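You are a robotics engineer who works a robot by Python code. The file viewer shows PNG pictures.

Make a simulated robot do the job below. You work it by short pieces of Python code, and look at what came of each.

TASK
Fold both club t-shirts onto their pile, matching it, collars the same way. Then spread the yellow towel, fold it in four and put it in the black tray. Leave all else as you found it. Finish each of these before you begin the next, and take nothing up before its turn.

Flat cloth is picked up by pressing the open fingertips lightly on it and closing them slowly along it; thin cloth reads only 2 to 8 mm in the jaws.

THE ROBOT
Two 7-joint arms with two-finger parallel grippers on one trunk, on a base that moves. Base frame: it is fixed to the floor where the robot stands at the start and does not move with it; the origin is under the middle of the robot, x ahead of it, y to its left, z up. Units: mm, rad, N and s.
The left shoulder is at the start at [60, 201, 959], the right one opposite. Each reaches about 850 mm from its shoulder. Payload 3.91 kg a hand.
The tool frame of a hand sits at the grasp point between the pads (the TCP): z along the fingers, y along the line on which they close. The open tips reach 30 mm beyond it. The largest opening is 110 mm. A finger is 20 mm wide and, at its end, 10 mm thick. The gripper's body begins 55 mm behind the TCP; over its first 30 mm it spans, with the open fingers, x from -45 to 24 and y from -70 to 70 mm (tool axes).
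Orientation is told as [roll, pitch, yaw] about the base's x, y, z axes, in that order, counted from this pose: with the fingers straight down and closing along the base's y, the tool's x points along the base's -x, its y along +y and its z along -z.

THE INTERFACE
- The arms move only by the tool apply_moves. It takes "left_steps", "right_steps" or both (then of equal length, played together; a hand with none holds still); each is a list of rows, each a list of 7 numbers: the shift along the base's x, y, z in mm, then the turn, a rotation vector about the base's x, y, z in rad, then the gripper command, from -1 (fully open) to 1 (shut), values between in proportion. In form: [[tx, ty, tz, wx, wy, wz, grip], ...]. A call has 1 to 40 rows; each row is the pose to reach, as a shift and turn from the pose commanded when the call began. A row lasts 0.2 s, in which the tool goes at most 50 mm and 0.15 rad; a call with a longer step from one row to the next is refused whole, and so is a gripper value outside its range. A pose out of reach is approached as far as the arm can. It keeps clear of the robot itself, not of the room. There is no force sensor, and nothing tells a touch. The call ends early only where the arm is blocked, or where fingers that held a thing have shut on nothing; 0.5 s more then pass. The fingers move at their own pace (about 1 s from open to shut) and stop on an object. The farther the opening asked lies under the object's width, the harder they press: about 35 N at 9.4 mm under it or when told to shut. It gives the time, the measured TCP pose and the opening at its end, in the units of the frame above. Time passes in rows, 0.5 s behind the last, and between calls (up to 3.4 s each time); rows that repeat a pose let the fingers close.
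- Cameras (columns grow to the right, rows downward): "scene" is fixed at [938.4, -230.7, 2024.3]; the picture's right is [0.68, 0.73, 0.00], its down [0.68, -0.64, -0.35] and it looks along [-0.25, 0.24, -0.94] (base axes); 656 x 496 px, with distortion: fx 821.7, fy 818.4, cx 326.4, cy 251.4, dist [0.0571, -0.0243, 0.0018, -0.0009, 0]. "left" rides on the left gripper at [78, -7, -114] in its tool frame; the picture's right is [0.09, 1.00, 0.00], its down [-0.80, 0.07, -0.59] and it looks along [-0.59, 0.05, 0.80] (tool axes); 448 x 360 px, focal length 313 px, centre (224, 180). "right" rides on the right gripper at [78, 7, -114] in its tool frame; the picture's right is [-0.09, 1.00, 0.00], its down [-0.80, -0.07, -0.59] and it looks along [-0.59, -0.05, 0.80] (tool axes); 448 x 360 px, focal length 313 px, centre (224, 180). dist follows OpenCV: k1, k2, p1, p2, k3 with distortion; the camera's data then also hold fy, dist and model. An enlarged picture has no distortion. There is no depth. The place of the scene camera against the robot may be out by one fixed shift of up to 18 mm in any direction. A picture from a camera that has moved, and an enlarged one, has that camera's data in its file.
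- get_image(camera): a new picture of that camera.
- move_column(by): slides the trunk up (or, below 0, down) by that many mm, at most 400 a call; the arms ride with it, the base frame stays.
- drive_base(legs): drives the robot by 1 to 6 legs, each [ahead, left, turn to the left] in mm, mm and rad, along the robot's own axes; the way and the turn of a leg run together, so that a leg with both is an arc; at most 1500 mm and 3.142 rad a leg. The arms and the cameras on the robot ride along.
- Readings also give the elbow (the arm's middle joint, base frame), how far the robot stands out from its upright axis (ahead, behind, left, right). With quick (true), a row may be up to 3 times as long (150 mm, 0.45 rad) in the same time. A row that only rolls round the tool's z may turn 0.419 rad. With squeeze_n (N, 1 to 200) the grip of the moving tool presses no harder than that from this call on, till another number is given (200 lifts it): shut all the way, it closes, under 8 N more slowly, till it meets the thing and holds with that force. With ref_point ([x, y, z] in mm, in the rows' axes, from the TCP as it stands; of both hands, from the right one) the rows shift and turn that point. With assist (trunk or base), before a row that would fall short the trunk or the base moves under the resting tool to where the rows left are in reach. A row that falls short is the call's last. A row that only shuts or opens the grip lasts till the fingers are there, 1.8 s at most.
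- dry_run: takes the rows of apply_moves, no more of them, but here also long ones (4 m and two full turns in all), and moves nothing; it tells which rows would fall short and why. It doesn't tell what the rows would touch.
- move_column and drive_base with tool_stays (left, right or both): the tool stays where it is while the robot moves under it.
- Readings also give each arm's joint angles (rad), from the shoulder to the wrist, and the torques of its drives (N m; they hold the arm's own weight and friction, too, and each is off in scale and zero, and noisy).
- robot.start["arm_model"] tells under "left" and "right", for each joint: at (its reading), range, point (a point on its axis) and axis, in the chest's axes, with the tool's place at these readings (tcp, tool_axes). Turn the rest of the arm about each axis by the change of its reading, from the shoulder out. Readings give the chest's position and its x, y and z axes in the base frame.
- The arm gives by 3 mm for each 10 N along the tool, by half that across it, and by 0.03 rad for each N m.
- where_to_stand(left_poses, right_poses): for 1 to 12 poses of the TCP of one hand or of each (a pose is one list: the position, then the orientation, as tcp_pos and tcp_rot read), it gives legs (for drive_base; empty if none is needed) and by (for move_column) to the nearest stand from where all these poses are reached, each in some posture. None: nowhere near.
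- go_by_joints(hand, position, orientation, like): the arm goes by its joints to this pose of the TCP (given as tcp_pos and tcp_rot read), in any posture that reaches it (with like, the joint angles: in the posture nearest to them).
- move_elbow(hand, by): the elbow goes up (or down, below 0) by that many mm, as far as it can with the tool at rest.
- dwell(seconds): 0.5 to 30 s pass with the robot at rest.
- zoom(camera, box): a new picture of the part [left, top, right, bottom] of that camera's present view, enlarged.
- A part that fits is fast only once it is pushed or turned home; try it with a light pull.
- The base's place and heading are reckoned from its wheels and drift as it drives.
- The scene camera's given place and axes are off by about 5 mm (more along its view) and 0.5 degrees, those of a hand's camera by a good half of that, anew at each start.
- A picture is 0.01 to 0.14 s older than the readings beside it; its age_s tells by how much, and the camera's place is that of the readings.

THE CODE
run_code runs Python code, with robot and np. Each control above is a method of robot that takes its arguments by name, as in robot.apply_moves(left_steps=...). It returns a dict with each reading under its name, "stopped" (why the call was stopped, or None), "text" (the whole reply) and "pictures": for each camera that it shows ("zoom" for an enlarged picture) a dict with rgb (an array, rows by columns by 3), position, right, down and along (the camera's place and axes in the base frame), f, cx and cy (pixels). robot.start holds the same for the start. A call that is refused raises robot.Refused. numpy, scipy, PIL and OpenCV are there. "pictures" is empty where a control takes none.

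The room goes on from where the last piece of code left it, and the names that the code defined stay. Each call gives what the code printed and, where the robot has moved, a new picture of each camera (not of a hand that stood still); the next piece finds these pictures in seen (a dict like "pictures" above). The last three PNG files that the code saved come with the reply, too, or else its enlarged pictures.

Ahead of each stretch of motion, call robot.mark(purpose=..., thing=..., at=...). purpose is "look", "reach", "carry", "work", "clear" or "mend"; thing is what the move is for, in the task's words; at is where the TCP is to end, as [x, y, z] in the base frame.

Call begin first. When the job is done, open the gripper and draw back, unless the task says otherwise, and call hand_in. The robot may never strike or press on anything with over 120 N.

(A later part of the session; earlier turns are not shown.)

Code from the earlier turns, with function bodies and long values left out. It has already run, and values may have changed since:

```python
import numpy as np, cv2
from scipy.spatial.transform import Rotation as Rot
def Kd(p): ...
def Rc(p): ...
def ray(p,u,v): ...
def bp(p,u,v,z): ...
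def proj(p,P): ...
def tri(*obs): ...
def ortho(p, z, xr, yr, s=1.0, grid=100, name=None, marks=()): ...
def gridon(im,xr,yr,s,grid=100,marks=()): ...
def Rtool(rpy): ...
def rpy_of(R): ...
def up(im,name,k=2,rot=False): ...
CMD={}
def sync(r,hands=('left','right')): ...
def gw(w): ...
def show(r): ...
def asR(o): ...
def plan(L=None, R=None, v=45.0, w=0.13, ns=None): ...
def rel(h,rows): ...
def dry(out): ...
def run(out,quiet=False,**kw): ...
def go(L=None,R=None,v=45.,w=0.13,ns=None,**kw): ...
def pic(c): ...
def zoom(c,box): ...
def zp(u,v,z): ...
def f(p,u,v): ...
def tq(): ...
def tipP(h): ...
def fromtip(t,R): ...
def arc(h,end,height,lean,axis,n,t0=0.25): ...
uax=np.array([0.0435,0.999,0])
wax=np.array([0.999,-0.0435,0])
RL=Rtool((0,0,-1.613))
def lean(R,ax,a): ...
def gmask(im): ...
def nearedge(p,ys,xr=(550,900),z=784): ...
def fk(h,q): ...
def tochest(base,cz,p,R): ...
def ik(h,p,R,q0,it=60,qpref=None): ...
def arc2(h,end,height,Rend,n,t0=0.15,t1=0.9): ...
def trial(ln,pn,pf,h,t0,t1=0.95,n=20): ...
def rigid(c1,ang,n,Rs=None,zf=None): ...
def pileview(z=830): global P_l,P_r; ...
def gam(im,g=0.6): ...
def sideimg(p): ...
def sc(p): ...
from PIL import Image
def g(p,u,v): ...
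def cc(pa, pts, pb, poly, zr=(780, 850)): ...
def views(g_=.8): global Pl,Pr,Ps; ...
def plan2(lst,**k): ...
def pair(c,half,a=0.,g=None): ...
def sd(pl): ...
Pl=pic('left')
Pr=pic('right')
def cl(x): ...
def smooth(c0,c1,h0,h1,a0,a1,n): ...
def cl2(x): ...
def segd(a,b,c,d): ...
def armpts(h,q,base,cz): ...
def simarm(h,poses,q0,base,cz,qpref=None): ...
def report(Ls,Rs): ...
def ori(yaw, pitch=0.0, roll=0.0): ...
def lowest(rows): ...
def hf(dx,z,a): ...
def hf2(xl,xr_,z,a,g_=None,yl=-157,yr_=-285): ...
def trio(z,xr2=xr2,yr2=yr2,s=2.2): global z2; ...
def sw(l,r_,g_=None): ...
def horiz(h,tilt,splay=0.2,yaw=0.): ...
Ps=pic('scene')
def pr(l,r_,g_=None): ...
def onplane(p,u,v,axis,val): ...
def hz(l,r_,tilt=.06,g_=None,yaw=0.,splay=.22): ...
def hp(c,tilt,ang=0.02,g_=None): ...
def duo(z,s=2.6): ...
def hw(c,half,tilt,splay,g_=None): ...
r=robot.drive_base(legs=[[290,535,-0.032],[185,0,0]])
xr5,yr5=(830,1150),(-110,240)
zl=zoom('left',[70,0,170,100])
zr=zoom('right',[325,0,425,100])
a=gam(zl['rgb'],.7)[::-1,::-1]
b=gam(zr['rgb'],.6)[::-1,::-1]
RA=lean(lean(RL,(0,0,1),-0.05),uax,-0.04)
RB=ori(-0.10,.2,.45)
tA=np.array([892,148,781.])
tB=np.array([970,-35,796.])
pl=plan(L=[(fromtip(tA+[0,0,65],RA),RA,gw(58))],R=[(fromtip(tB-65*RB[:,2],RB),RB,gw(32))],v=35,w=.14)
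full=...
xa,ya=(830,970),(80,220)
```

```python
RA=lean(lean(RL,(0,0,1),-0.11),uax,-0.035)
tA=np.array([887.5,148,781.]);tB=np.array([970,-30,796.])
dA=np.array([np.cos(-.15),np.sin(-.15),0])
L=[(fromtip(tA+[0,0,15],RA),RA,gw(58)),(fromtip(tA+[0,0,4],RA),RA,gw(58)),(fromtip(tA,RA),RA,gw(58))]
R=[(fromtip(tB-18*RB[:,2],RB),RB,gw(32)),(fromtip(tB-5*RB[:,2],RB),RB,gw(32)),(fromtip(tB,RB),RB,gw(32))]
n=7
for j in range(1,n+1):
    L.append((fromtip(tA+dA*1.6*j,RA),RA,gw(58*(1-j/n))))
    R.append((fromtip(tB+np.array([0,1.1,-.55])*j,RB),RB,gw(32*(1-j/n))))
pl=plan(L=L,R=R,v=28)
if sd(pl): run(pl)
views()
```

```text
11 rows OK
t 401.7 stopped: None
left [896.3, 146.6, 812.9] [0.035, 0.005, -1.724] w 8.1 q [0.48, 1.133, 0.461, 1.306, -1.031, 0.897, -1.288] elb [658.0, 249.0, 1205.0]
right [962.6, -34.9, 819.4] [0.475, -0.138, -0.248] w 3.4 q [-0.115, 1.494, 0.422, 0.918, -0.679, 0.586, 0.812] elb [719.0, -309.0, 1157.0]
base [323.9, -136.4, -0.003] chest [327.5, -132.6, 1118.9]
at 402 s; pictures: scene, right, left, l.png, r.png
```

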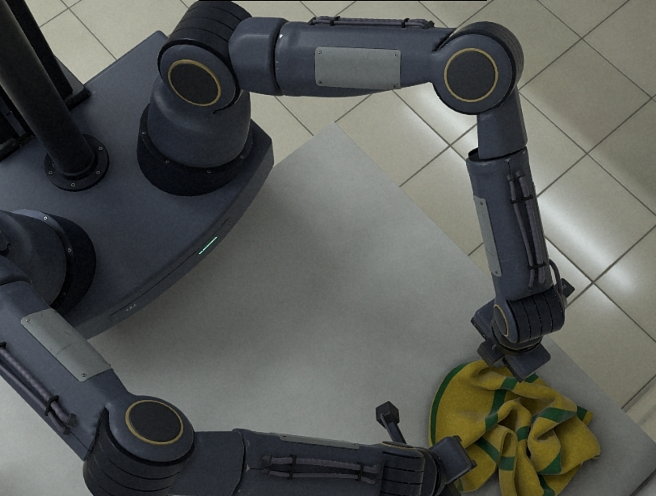

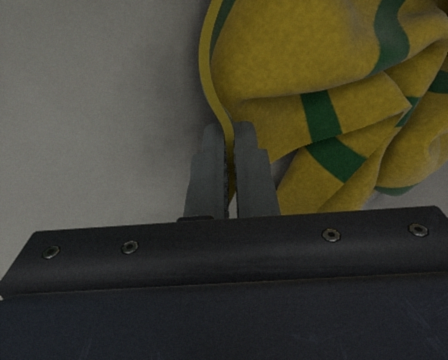

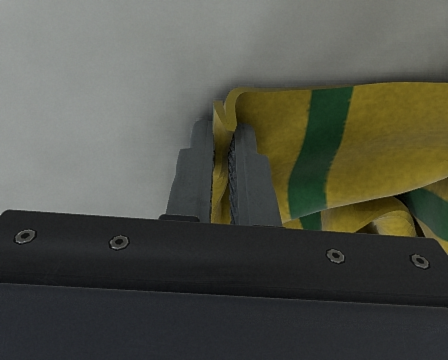

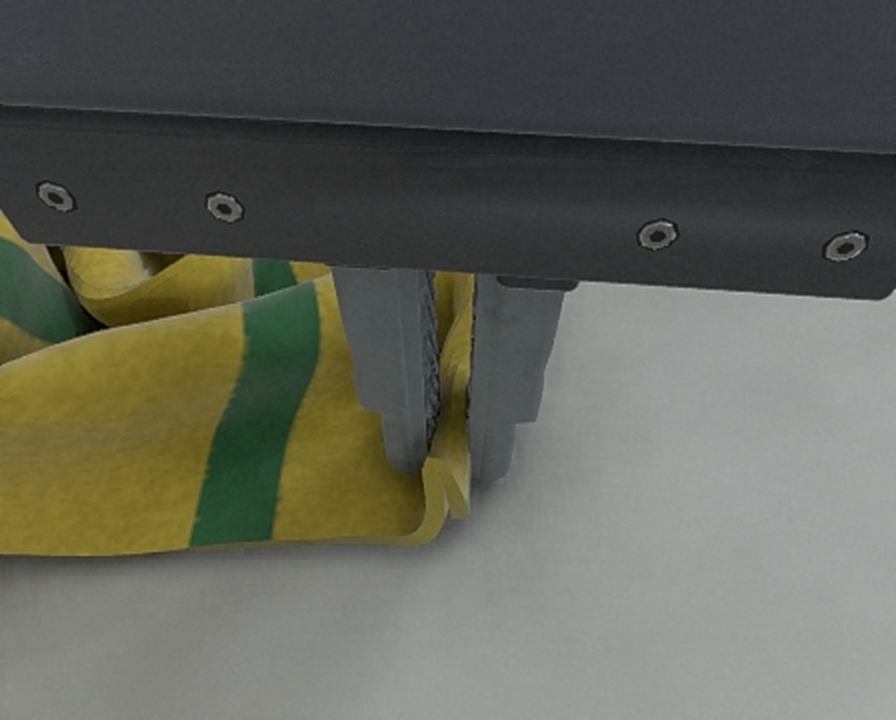

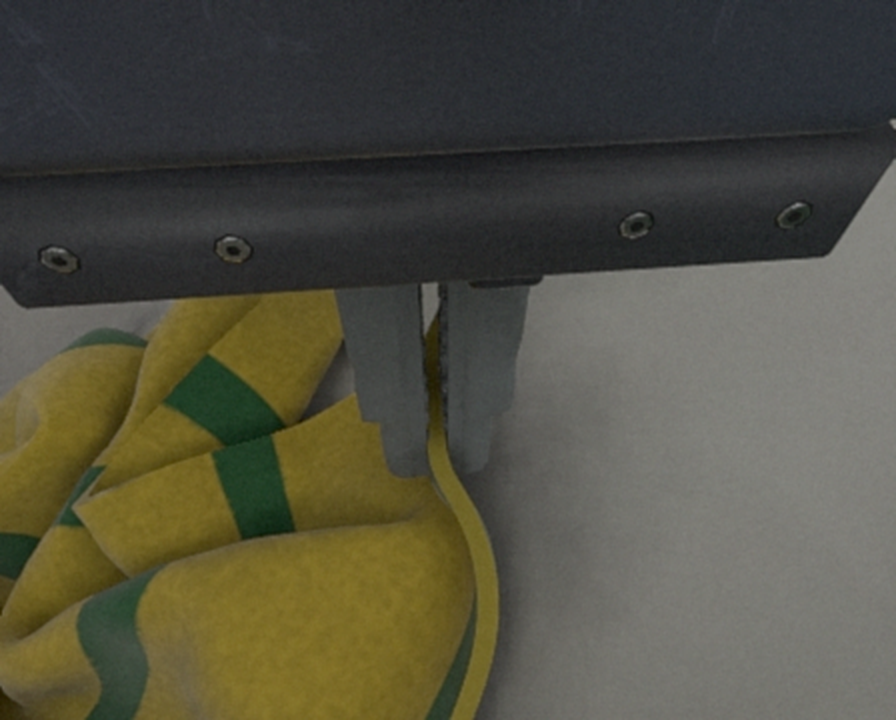

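```python
def tw(y,z,rl,rr,xl=478,sep=238,pr_=.2,g_=None):
    a=np.array([xl+0.0435*(y+100),y,z]);b=a+sep*np.array(wax)
    Rl=ori(0.03,0,rl);Rr=ori(0.03,pr_,rr)
    return (fromtip(a,Rl),Rl,g_),(fromtip(b,Rr),Rr,g_)
path=[tw(170,1270,.5,.9),tw(90,1190,.5,.8),tw(0,1100,.45,.7),tw(-100,1000,.4,.6),tw(-200,900,.3,.6),tw(-320,790,.1,.6)]
ql=[0.48,1.133,0.461,1.306,-1.031,0.897,0.2];qr=[-0.115,1.494,0.422,0.918,-0.679,0.586,0.812]
for Bq in [(115,-60,0),(100,-130,.3),(110,-200,.5)]:
    print(Bq)
    report(simarm('left',[p[0][:2] for p in path],ql,Bq,1119),simarm('right',[p[1][:2] for p in path],qr,Bq,1119))
```

```text
(115, -60, 0)
L [-0.03  0.2   0.66  1.49 -0.83  1.98  0.52] 1 0.0 elb [ 243.  253. 1431.] | R [-0.39  1.05  0.78  0.58 -0.46  1.09  0.83] 0 0.0 elb [ 448. -215. 1315.] d 199
L [-0.16  0.37  0.69  1.65 -0.79  1.87  0.88] 0 0.0 elb [ 298.  231. 1422.] | R [-0.12  0.93  0.79  1.   -0.46  0.94  0.79] 0 0.0 elb [ 445. -300. 1321.] d 182
L [-0.29  0.64  0.68  1.7  -0.8   1.71  1.18] 0 0.0 elb [ 369.  179. 1395.] | R [ 0.12  0.88  0.78  1.28 -0.47  0.83  0.67] 0 0.0 elb [ 434. -364. 1312.] d 168
L [-0.45  0.97  0.62  1.59 -0.88  1.55  1.4 ] 0 0.0 elb [ 428.   92. 1340.] | R [ 0.34  0.9   0.73  1.44 -0.53  0.73  0.51] 0 0.0 elb [ 425. -417. 1287.] d 152
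L [-0.57  1.29  0.58  1.37 -0.96  1.39  1.47] 0 0.0 elb [ 449.    8. 1267.] | R [ 0.61  1.03  0.74  1.45 -0.55  0.67  0.24] 0 0.0 elb [ 413. -477. 1227.] d 154
L [-0.68  1.65  0.59  0.98 -1.02  1.19  1.43] 0 0.0 elb [ 438.  -68. 1167.] | R [ 0.85  1.26  0.76  1.23 -0.58  0.77 -0.11] 0 0.0 elb [ 388. -524. 1135.] d 160
(100, -130, 0.3)
L [-0.18  0.44  0.65  1.27 -1.    1.94  0.3 ] 0 0.0 elb [ 210.  199. 1415.] | R [-0.2   0.92  0.69  0.71 -0.46  0.98  0.95] 0 0.0 elb [ 475. -248. 1331.] d 205
L [-0.27  0.54  0.67  1.48 -0.94  1.83  0.63] 0 0.0 elb [ 243.  183. 1407.] | R [ 0.05  0.78  0.7   1.12 -0.44  0.83  0.9 ] 0 0.0 elb [ 472. -326. 1342.] d 190
L [-0.39  0.74  0.67  1.57 -0.92  1.69  0.93] 0 0.0 elb [ 300.  146. 1383.] | R [ 0.3   0.71  0.71  1.41 -0.44  0.7   0.78] 0 0.0 elb [ 462. -385. 1339.] d 178
L [-0.54  1.03  0.63  1.52 -0.96  1.55  1.17] 0 0.0 elb [ 360.   76. 1334.] | R [ 0.54  0.72  0.68  1.6  -0.47  0.59  0.6 ] 0 0.0 elb [ 457. -435. 1320.] d 166
L [-0.67  1.33  0.6   1.35 -1.02  1.39  1.29] 0 0.0 elb [ 3.930e+02 -1.000e+00  1.265e+03] | R [ 0.85  0.85  0.71  1.66 -0.49  0.49  0.31] 0 0.0 elb [ 454. -501. 1262.] d 173
L [-0.79  1.67  0.63  1.01 -1.06  1.18  1.28] 0 0.0 elb [ 395.  -76. 1168.] | R [ 1.16  1.11  0.76  1.49 -0.54  0.56 -0.04] 0 0.0 elb [ 427. -567. 1167.] d 186
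(110, -200, 0.5)
L [-0.23  0.55  0.64  1.13 -1.08  1.88  0.1 ] 0 0.0 elb [ 190.  141. 1404.] | R [-0.13  0.84  0.6   0.77 -0.48  0.91  1.07] 0 0.0 elb [ 502. -271. 1343.] d 208
L [-0.29  0.6   0.67  1.41 -1.02  1.77  0.43] 0 0.0 elb [ 207.  131. 1400.] | R [ 0.1   0.68  0.61  1.2  -0.45  0.75  1.03] 0 0.0 elb [ 499. -345. 1359.] d 196
L [-0.39  0.76  0.67  1.56 -0.99  1.64  0.75] 0 0.0 elb [ 255.  108. 1381.] | R [ 0.35  0.59  0.62  1.51 -0.43  0.6   0.9 ] 0 0.0 elb [ 491. -401. 1361.] d 185
L [-0.55  1.01  0.64  1.57 -1.02  1.5   1.03] 0 0.0 elb [ 320.   53. 1339.] | R [ 0.6   0.59  0.61  1.74 -0.45  0.46  0.72] 0 0.0 elb [ 491. -447. 1347.] d 176
L [-0.68  1.3   0.61  1.46 -1.07  1.34  1.2 ] 0 0.0 elb [ 367.  -16. 1275.] | R [ 0.96  0.73  0.67  1.83 -0.47  0.31  0.42] 0 0.0 elb [ 499. -515. 1292.] d 187
L [-0.8   1.63  0.63  1.19 -1.12  1.13  1.25] 0 0.0 elb [ 386.  -88. 1184.] | R [ 1.34  1.01  0.76  1.71 -0.57  0.37  0.06] 0 0.0 elb [ 473. -602. 1191.] d 198
at 402 s; pictures: none, as the robot has not moved
```

```python
def rebase(pose,Bfrom,Bto):
    p,R=pose[:2];Rz=Rot.from_rotvec([0,0,Bto[2]-Bfrom[2]]).as_matrix()
    return (Rz@(p-np.array([Bfrom[0],Bfrom[1],0]))+np.array([Bto[0],Bto[1],0]),Rz@R,None)
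B0=(323.9,-136.4,-0.003);B1=(100,-130,.3)
s=tw(160,1270,.4,.9,sep=232)
eL=rebase(s[0],B1,B0);eR=rebase(s[1],B1,B0)
def blend(h,e,n,ez=lambda t:t,exy=lambda t:t,er=lambda t:t):
    a=tipP(h);R0=CMD[h][1];b=e[0]+30*e[1][:,2];rv=Rot.from_matrix(e[1]@R0.T).as_rotvec();out=[]
    for j in range(1,n+1):
        t=j/n;tip=a+(b-a)*exy(t);tip[2]=a[2]+(b[2]-a[2])*ez(t);R=Rot.from_rotvec(rv*er(t)).as_matrix()@R0
        out.append((fromtip(tip,R),R,None))
    return out
ss=lambda t:(1-np.cos(np.pi*t))/2
L=blend('left',eL,22,ez=lambda t:.5*t+.5*ss(t),exy=ss,er=ss);R=blend('right',eR,22,ez=lambda t:.5*t+.5*ss(t),exy=ss,er=ss)
print([round(np.linalg.norm(l[0]+30*l[1][:,2]-r_[0]-30*r_[1][:,2])) for l,r_ in zip(L,R)])
pl=plan(L=L,R=R)
robot.mark(purpose="work",thing="spread the yellow towel",at=eL[0].round().tolist())
if sd(pl): run(pl)
views()
```

```text
[183, 183, 182, 182, 181, 181, 182, 183, 185, 187, 191, 195, 199, 204, 210, 215, 219, 224, 227, 230, 231, 232]
22 rows OK
t 406.6 stopped: None
left [777.3, 12.9, 1298.4] [0.398, -0.009, -0.353] w 4.7 q [-0.295, 0.405, 0.464, 1.227, -0.84, 1.892, 0.253] elb [513.0, 137.0, 1423.0]
right [985.8, -74.1, 1289.0] [0.904, -0.145, -0.513] w 3.4 q [-0.168, 0.852, 0.672, 0.798, -0.429, 0.958, 0.953] elb [635.0, -373.0, 1342.0]
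base [323.9, -136.4, -0.003] chest [327.3, -133.2, 1118.1]
at 407 s; pictures: scene, right, left, l.png, r.png
```

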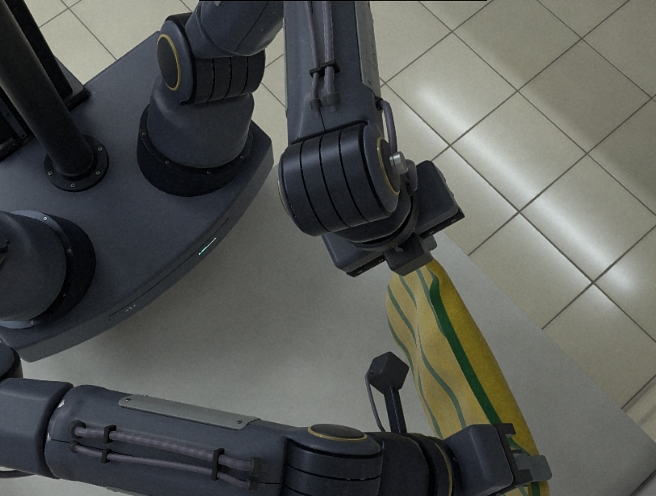

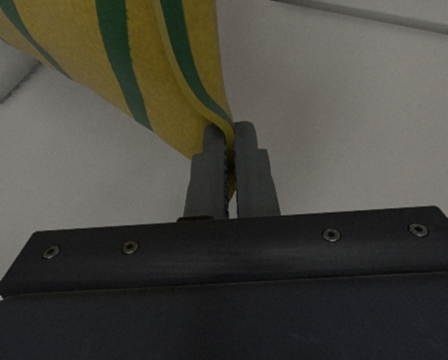

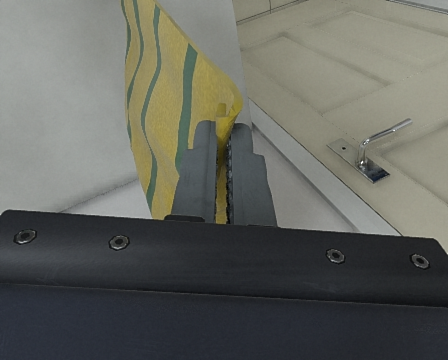

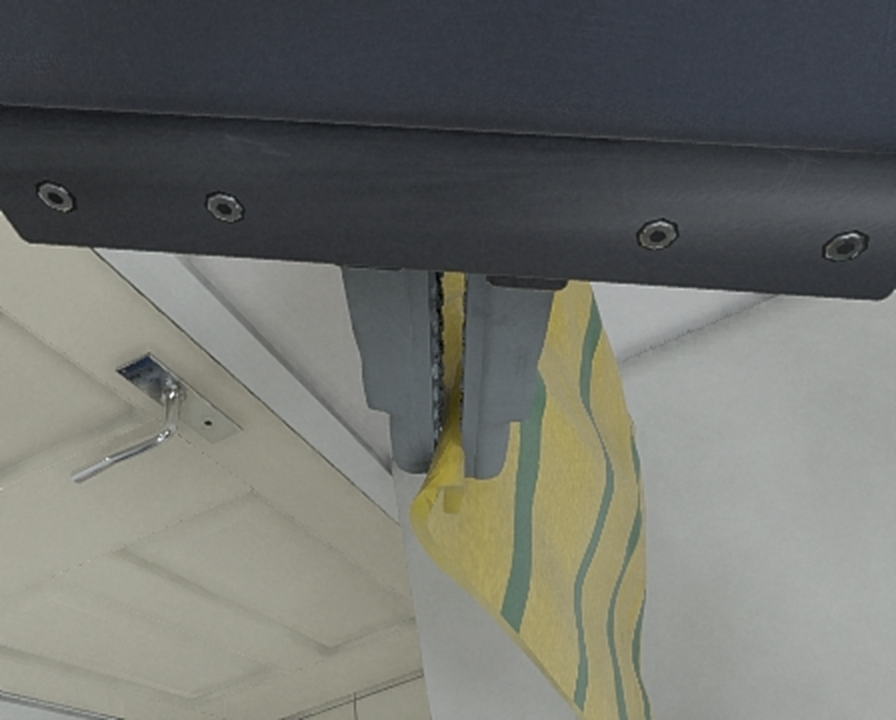

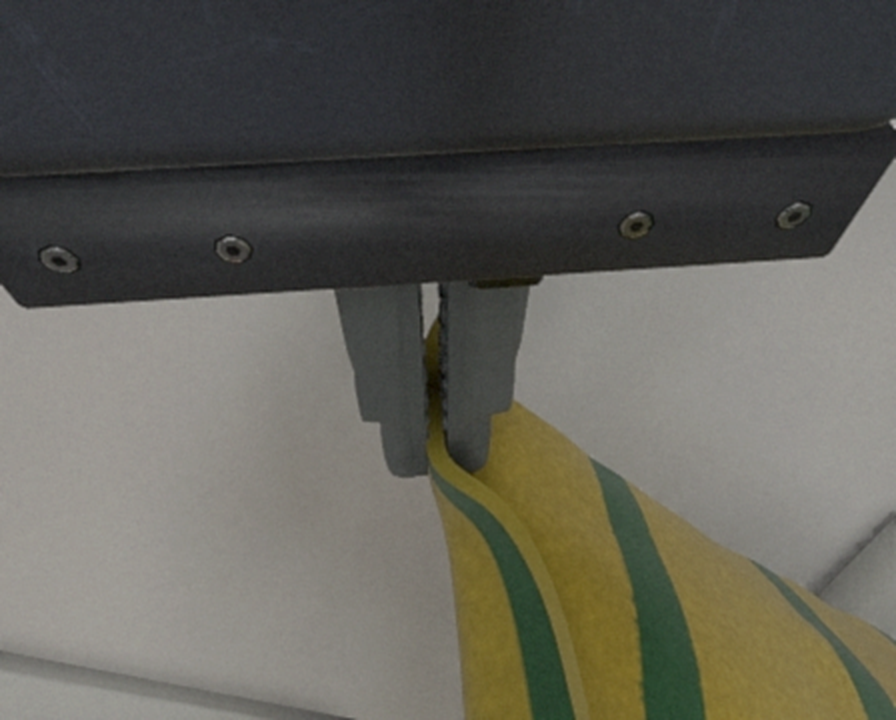

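```python
zl=zoom('left',[170,70,290,190]);zs=zoom('scene',[340,230,600,496])
a=gam(zl['rgb'],.7)[::-1,::-1];b=gam(zs['rgb'],.7)
Image.fromarray(a).resize((a.shape[1]*2,a.shape[0]*2),Image.BICUBIC).save('a.png');Image.fromarray(b).resize((b.shape[1]*2,b.shape[0]*2),Image.BICUBIC).save('b.png')
```

```text
at 409 s; pictures: a.png, b.png
```

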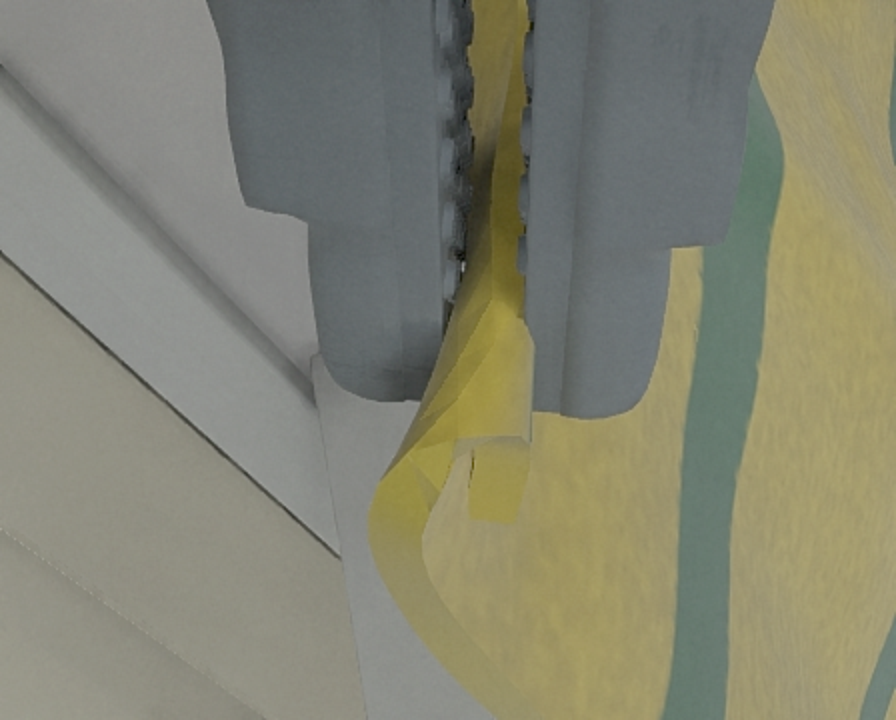

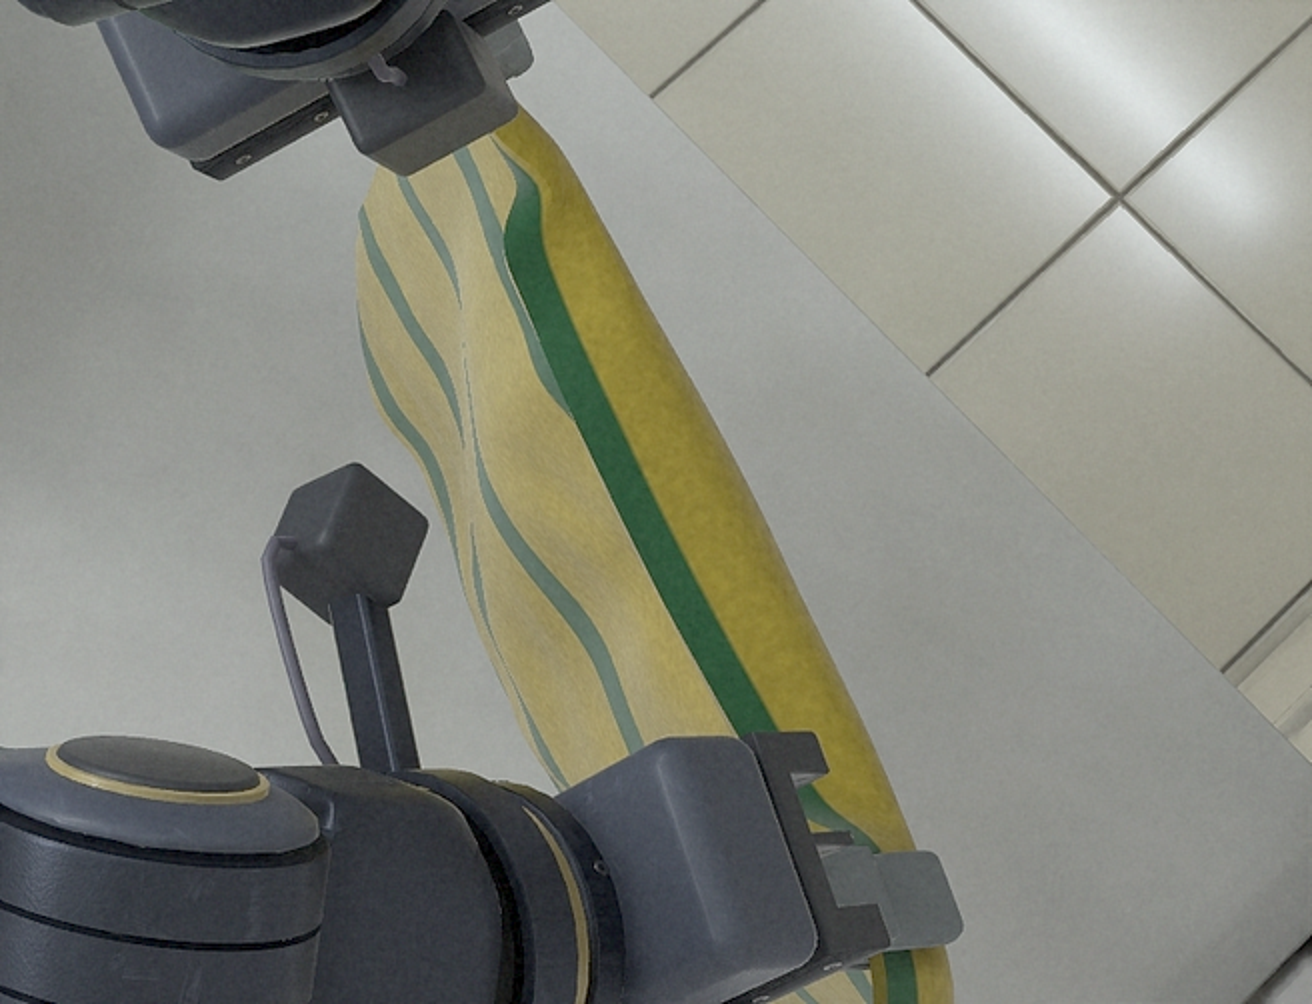

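```python
a=tipP('left');b=tipP('right');print(a,b)
n_=np.cross(b-a,[0,0,1]);n_/=np.linalg.norm(n_)
def onv(p,u,v):
    o=np.array(p['position']);d=bp(p,u,v,700)-o
    return o+d*((a-o)@n_)/(d@n_)
S=sc(zs)
for uv in [(362,215),(358,300),(400,420),(455,545),(410,200),(400,330),(465,180),(520,540),(560,320),(750,720)]:
    print(uv,onv(S,uv[0]/2,uv[1]/2).round())
for uv in [(600,465),(760,565),(885,640)]: print('R',onv(*f(Pr,*uv)).round())
```

```text
[ 782.00684431   24.22501453 1270.        ] [1000.20549905  -54.5633181  1270.        ]
(362, 215) [ 758.   33. 1049.]
(358, 300) [767.  30. 978.]
(400, 420) [804.  16. 952.]
(455, 545) [849.   0. 945.]
(410, 200) [ 778.   26. 1125.]
(400, 330) [ 791.   21. 1023.]
(465, 180) [ 798.   19. 1200.]
(520, 540) [ 870.   -8. 1052.]
(560, 320) [8.470e+02 1.000e+00 1.226e+03]
(750, 720) [ 954.  -38. 1218.]
R [1023.  -63. 1204.]
R [1014.  -59. 1117.]
R [1005.  -56. 1026.]
at 409 s; pictures: none, as the robot has not moved
```

```python
robot.mark(purpose="carry",thing="yellow towel, to spread it",at=[490,150,1298])
r=robot.drive_base(legs=[[-222,38,0.303]]);sync(r);show(r)
views();print(tipP('left'),tipP('right'))
up(gam(Ps['rgb'],.8),'s.png',2,False)
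```

```text
t 410.5 stopped: None
left [493.5, 149.6, 1296.4] [0.401, -0.01, -0.038] w 4.7 q [-0.295, 0.408, 0.461, 1.227, -0.843, 1.888, 0.26] elb [202.0, 187.0, 1423.0]
right [719.3, 129.4, 1287.2] [0.904, -0.143, -0.206] w 3.4 q [-0.168, 0.859, 0.67, 0.789, -0.429, 0.962, 0.949] elb [473.0, -261.0, 1341.0]
base [105.7, -128.2, 0.304] chest [107.4, -126.9, 1118.1]
[ 494.22087695  161.29122957 1268.78124754] [ 726.71031703  151.9349181  1268.83523298]
at 411 s; pictures: scene, right, left, l.png, r.png, s.png
```

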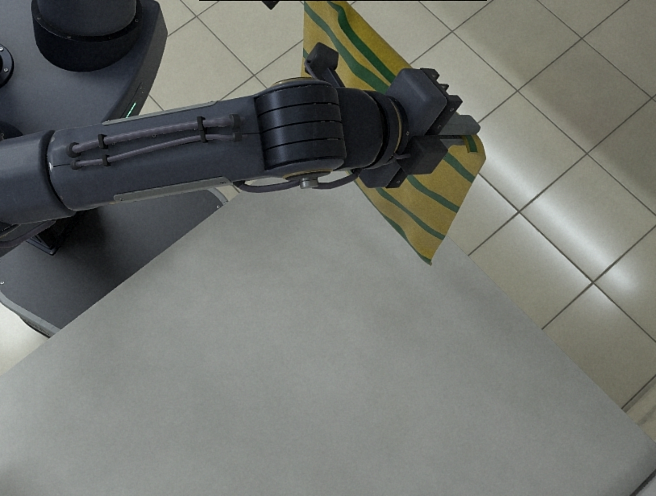

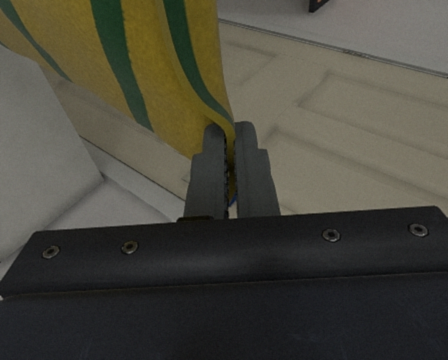

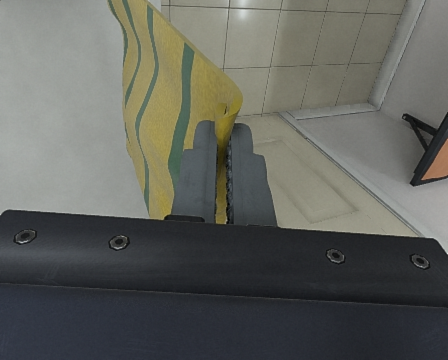

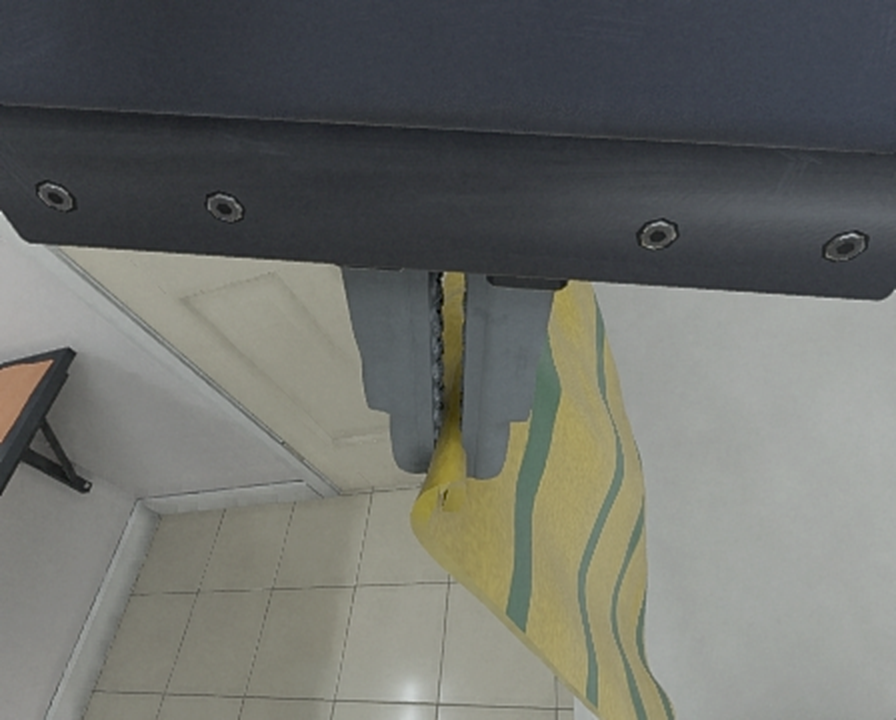

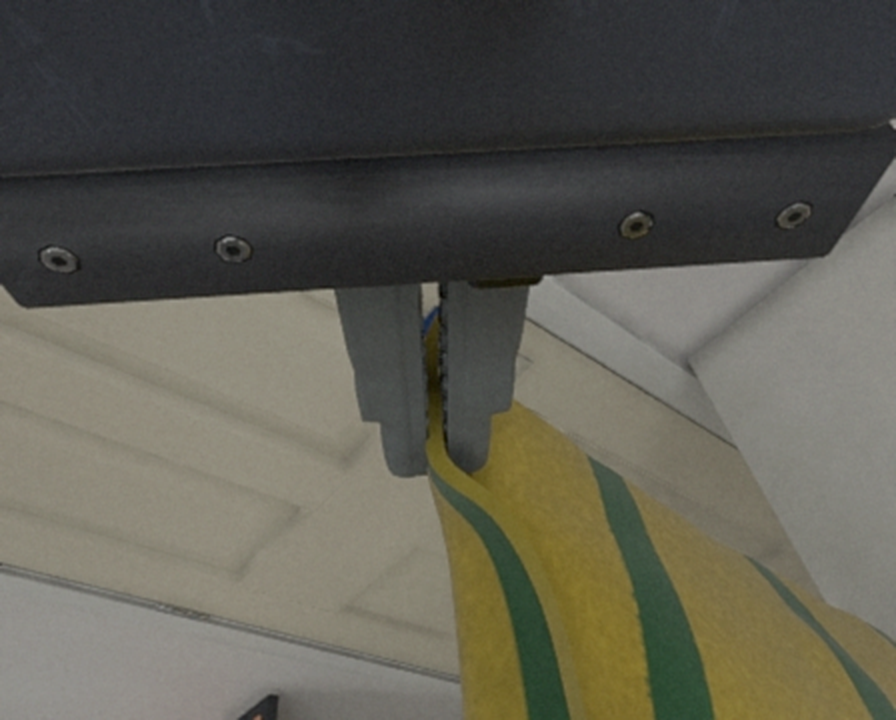

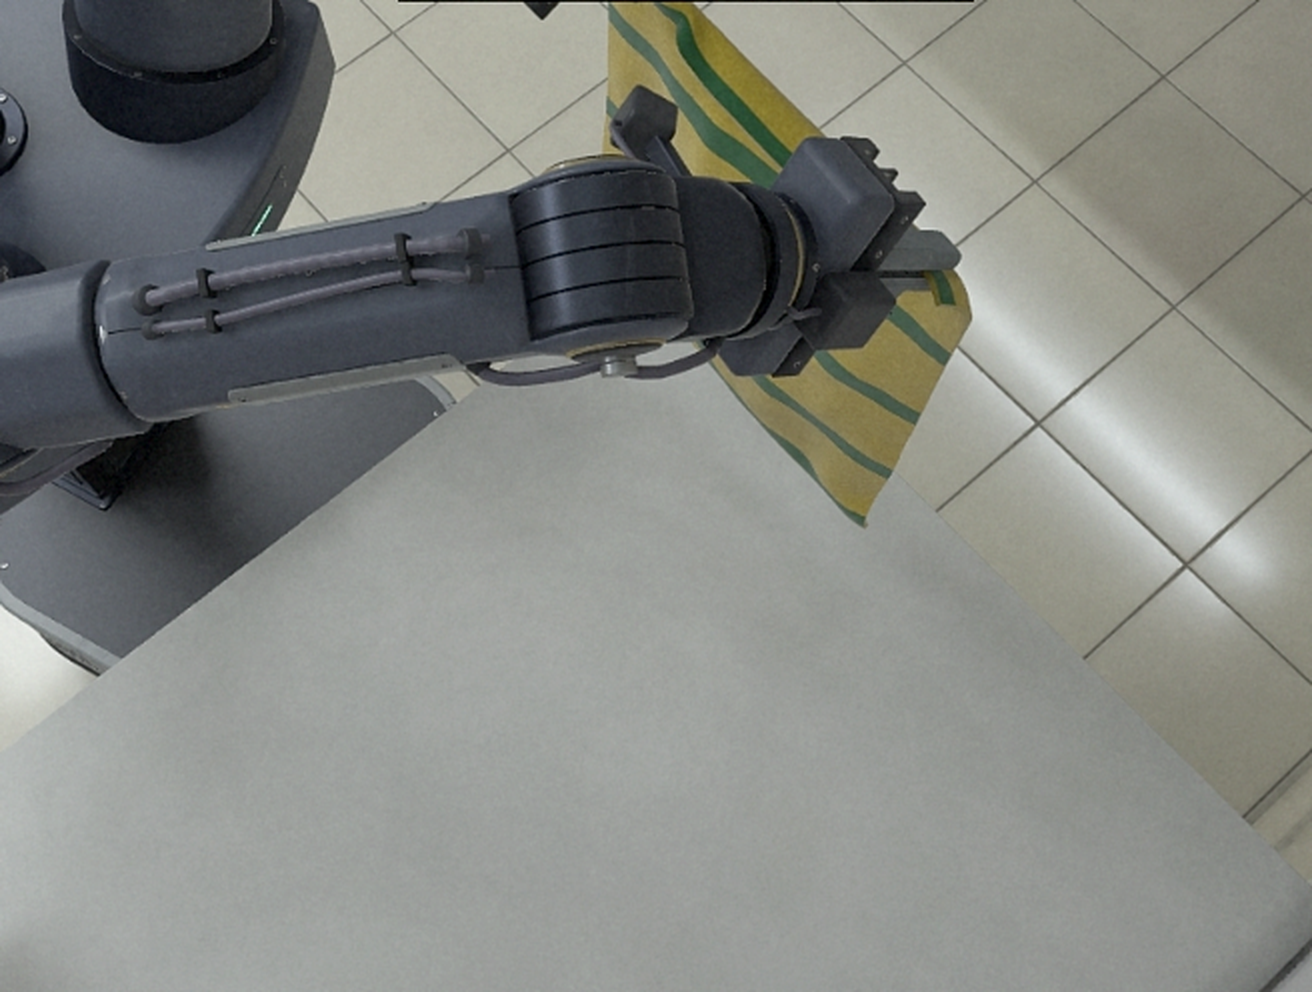

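```python
a=tipP('left');b=tipP('right');n_=np.cross(b-a,[0,0,1]);n_/=np.linalg.norm(n_)
S=sc(Ps)
for uv in [(866,527),(891,477),(916,420),(946,360),(780,440),(730,385)]:
    print(uv,onv(S,uv[0]/2,uv[1]/2).round())
```

```text
(866, 527) [744. 151. 877.]
(891, 477) [748. 151. 989.]
(916, 420) [ 751.  151. 1091.]
(946, 360) [ 755.  151. 1184.]
(780, 440) [650. 155. 874.]
(730, 385) [592. 157. 880.]
at 411 s; pictures: none, as the robot has not moved
```

```python
robot.mark(purpose="work",thing="spread the yellow towel",at=[474,-240,830])
wp=[(168,1235,.4,.9),(168,1200,.4,.9),(160,1178,.4,.9),(138,1155,.4,.9),(60,1080,.4,.85),(-50,975,.4,.8),(-140,895,.4,.8),(-195,852,.35,.8),(-218,836,.35,.8)]
pl=plan2([tw(y,z,a_,b_,xl=480,sep=233) for y,z,a_,b_ in wp],v=30)
if sd(pl): run(pl)
views()
xr7,yr7=(400,800),(-320,240)
Image.fromarray(gridon(gam(ortho(sc(Ps),784,xr7,yr7,2),.75),xr7,yr7,2,20)).save('o.png')
```

```text
26 rows OK
t 416.8 stopped: None
left [471.2, -229.7, 864.6] [0.358, -0.012, -0.045] w 4.7 q [-0.834, 1.454, 0.391, 1.236, -0.906, 1.276, 1.264] elb [381.0, -61.0, 1241.0]
right [697.1, -249.9, 857.3] [0.812, -0.161, -0.195] w 3.4 q [1.141, 1.138, 0.901, 1.621, -0.524, 0.48, 0.073] elb [436.0, -561.0, 1156.0]
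base [105.4, -128.2, 0.304] chest [106.0, -129.6, 1118.3]
at 417 s; pictures: scene, right, left, l.png, r.png, o.png
```

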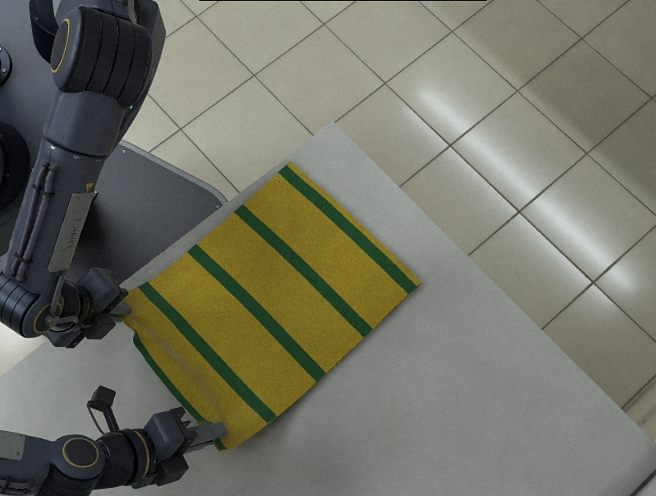

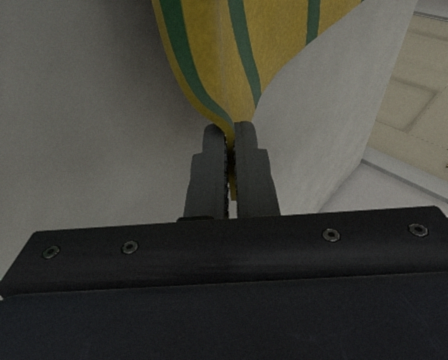

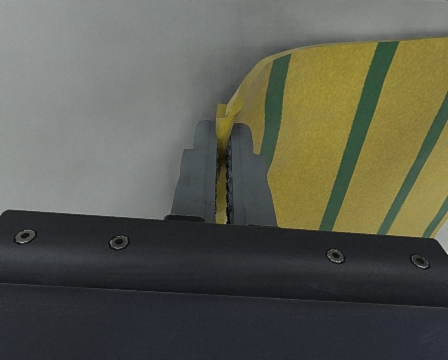

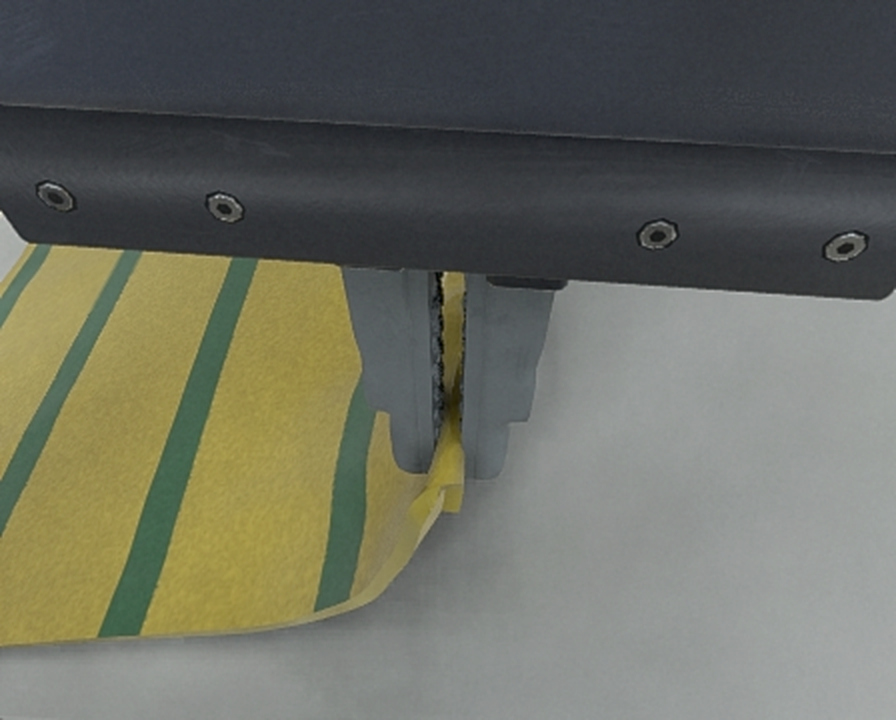

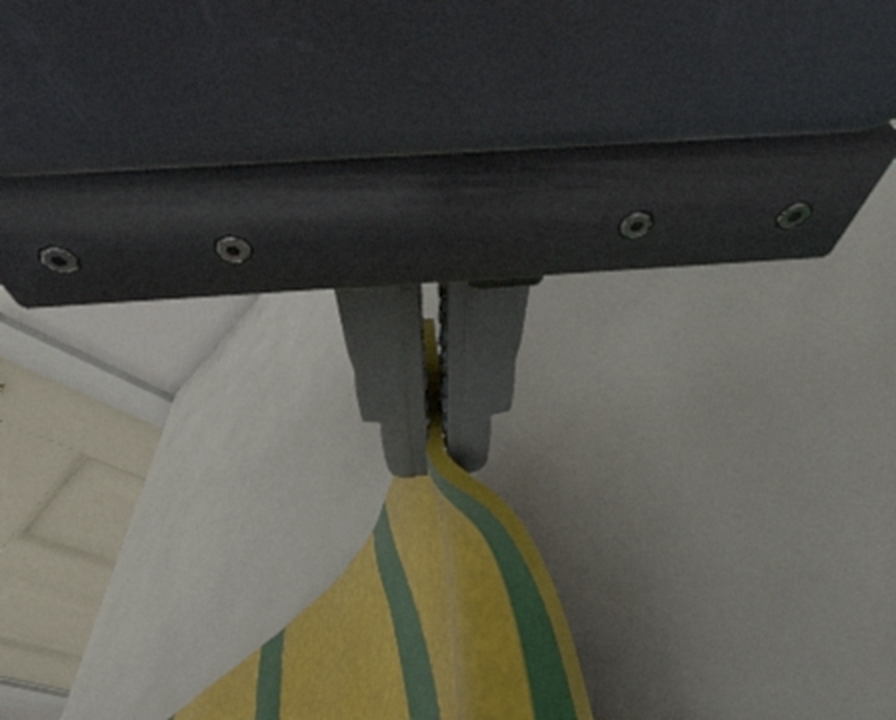

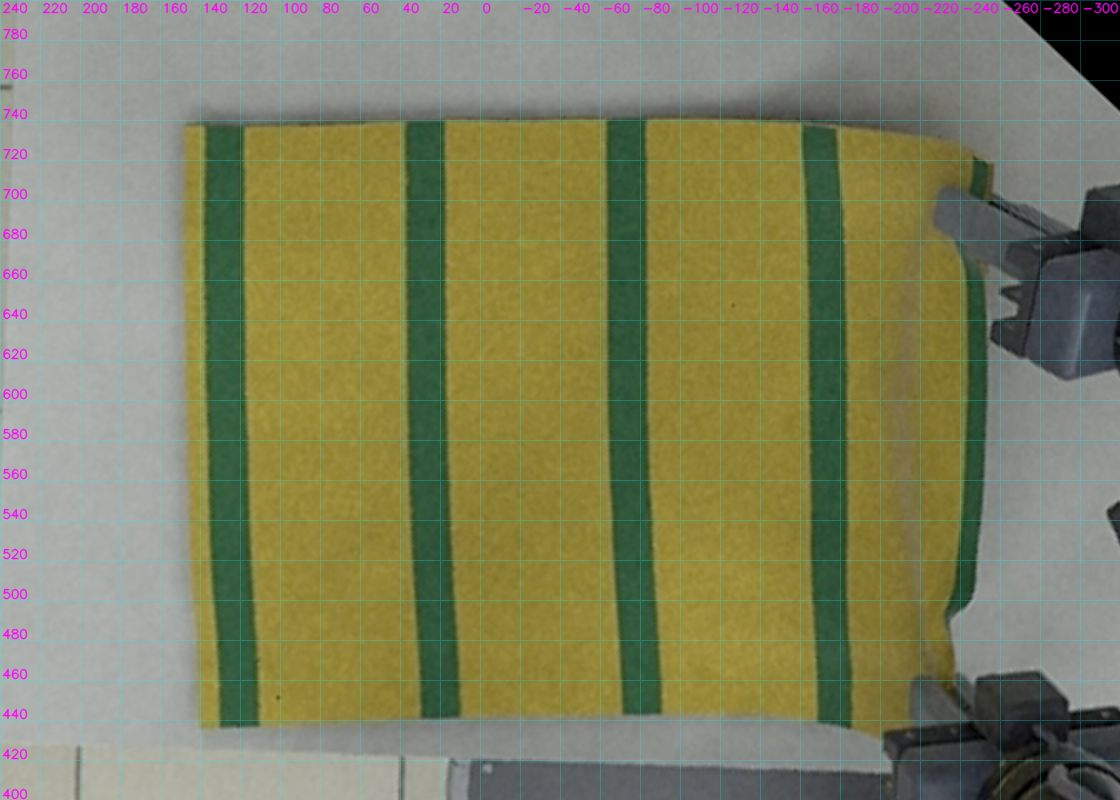

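```python
def tp(t,R,g_=None): return (fromtip(t,R),R,g_)
Rl=ori(0.05,0,.3);Rr=ori(0.05,.2,.8)
pl=plan(L=[tp((474,-230,818),Rl),tp((474,-235,802),Rl)],R=[tp((708,-239,816),Rr),tp((709,-243,799),Rr)],v=12)
if sd(pl): run(pl,True)
robot.mark(purpose="clear",thing="yellow towel, spread",at=[520,-230,920])
pl=plan(L=[tp((474,-238,804),Rl,gw(30)),tp((474,-242,810),Rl,gw(50)),tp((474,-246,828),Rl,gw(58)),tp((485,-240,870),Rl,gw(58))],
        R=[tp((709,-244,802),Rr,gw(16)),tp((708,-254,804),Rr,gw(20)),tp((706,-280,814),Rr,gw(24)),tp((706,-292,860),ori(0.05,.2,.6),gw(50))],v=25)
if sd(pl): run(pl)
views()
xr7,yr7=(400,800),(-340,200)
Image.fromarray(gridon(gam(ortho(sc(Ps),784,xr7,yr7,2),.75),xr7,yr7,2,20)).save('o.png')
```

```text
4 rows OK
7 rows OK
t 420.1 stopped: None
left [481.9, -250.3, 899.8] [0.305, -0.014, -0.021] w 57.7 q [-0.84, 1.417, 0.436, 1.166, -0.867, 1.33, 1.234] elb [378.0, -57.0, 1252.0]
right [696.1, -309.1, 885.3] [0.604, -0.197, -0.145] w 50.4 q [1.141, 0.941, 0.848, 1.641, -0.585, 0.564, 0.14] elb [420.0, -556.0, 1220.0]
base [105.4, -128.2, 0.304] chest [106.1, -129.8, 1117.8]
at 420 s; pictures: scene, right, left, l.png, r.png, o.png
```

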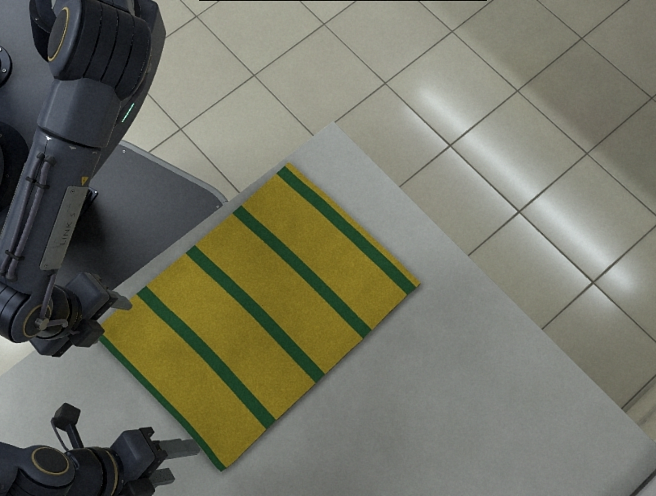

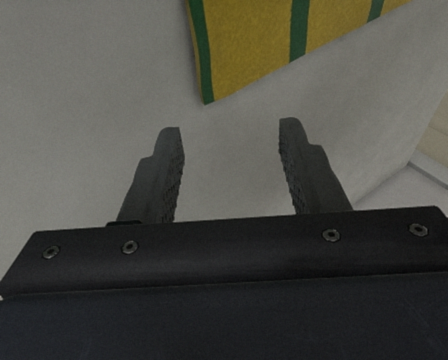

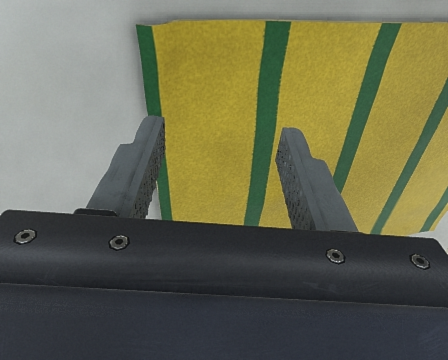

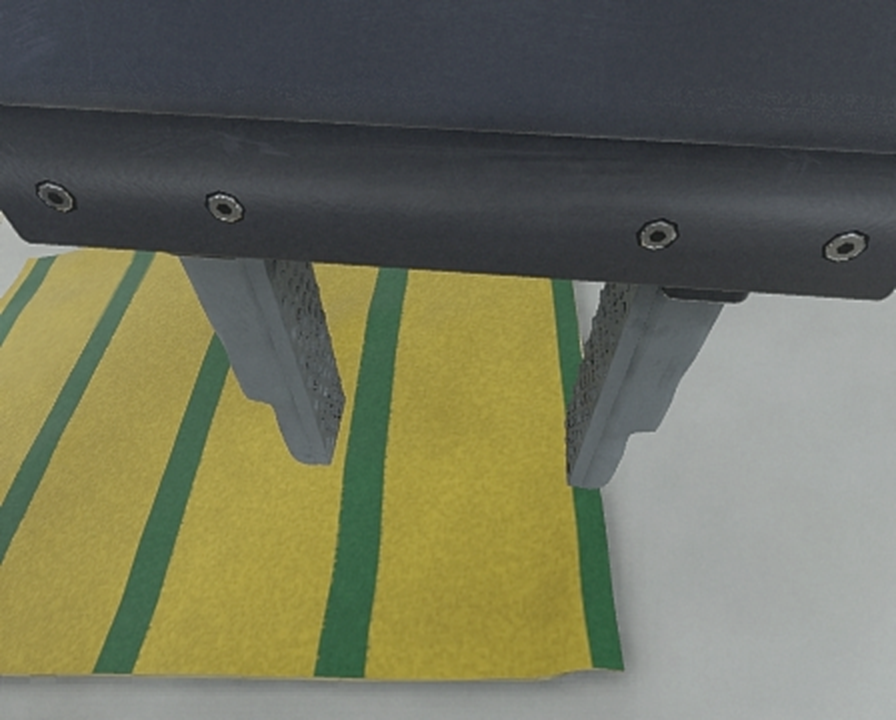

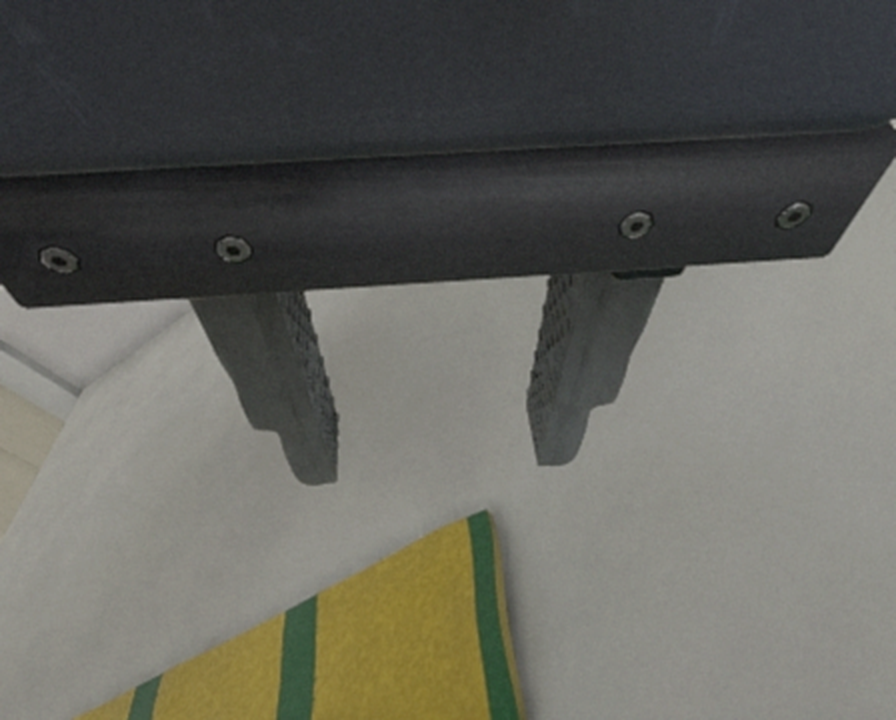

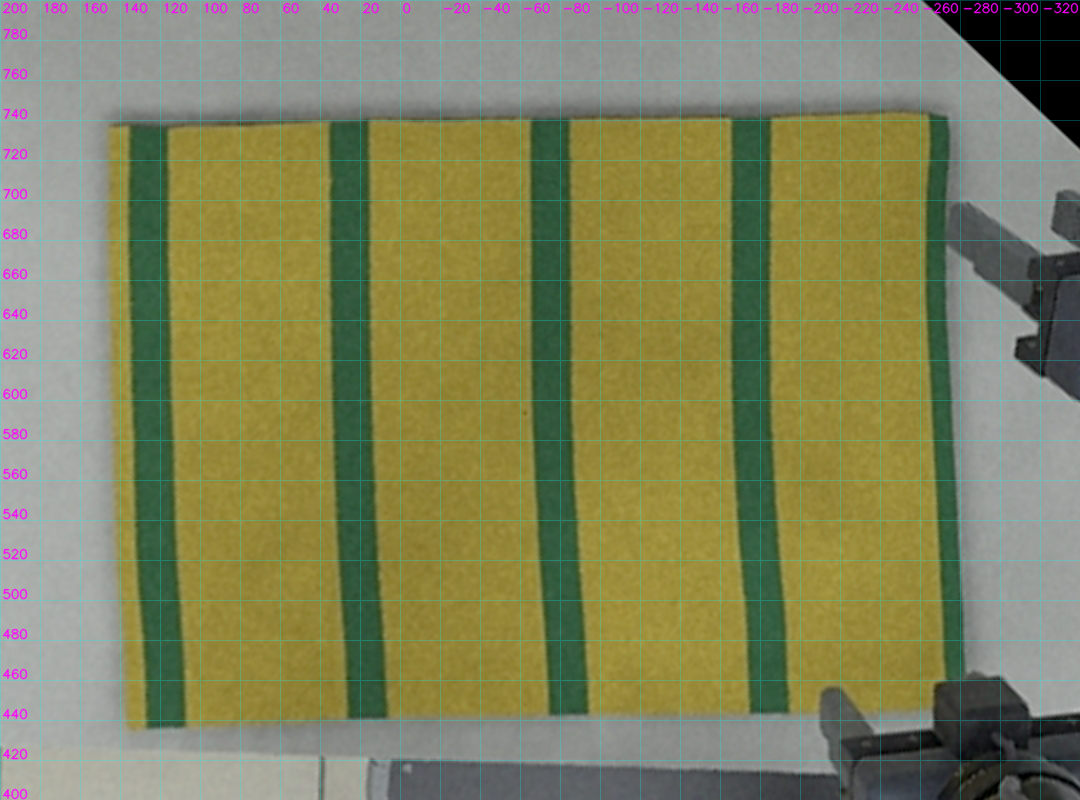

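```python
import cv2
def tmask(img):
    hsv=cv2.cvtColor(np.ascontiguousarray(img),cv2.COLOR_RGB2HSV)
    return ((hsv[...,1]>110)&(hsv[...,0]>15)&(hsv[...,0]<90)&(hsv[...,2]>25))
print('hand NR',bp(*f(Pl,623,670),784.5).round(1),'FR',bp(*f(Pr,487,511),785).round(1),'stripe near',bp(*f(Pl,364,677),784.5).round(1))
zs=zoom('scene',[80,140,440,490]);S=sc(zs)
xr7,yr7=(400,780),(-320,180)
o=ortho(S,784.5,xr7,yr7,2.6)
Image.fromarray(gridon(gam(o,.75),xr7,yr7,2.6,20)).save('o.png')
m=tmask(o)
def edges(m,xr,yr,s,ys=(),xs=()):
    for y in ys:
        c=np.where(m[:,int((yr[1]-y)*s)])[0]
        if len(c): print('y',y,'x',round(xr[1]-(c.max()+1)/s,1),round(xr[1]-c.min()/s,1))
    for x in xs:
        c=np.where(m[int((xr[1]-x)*s)])[0]
        if len(c): print('x',x,'y',round(yr[1]-(c.max()+1)/s,1),round(yr[1]-c.min()/s,1))
edges(m,xr7,yr7,2.6,(125,60,-70,-200,-255),(470,590,720))
```

```text
hand NR [ 447.8 -275.1  784.5] FR [ 742.9 -261.9  785. ] stripe near [ 444.8 -187.1  784.5]
y 125 x 436.9 735.8
y 60 x 439.2 739.2
y -70 x 442.7 739.6
y -200 x 443.8 743.5
y -255 x 445.4 744.6
x 470 y -281.5 137.7
x 590 y -275.8 143.1
x 720 y -274.2 145.0
at 420 s; pictures: o.png
```

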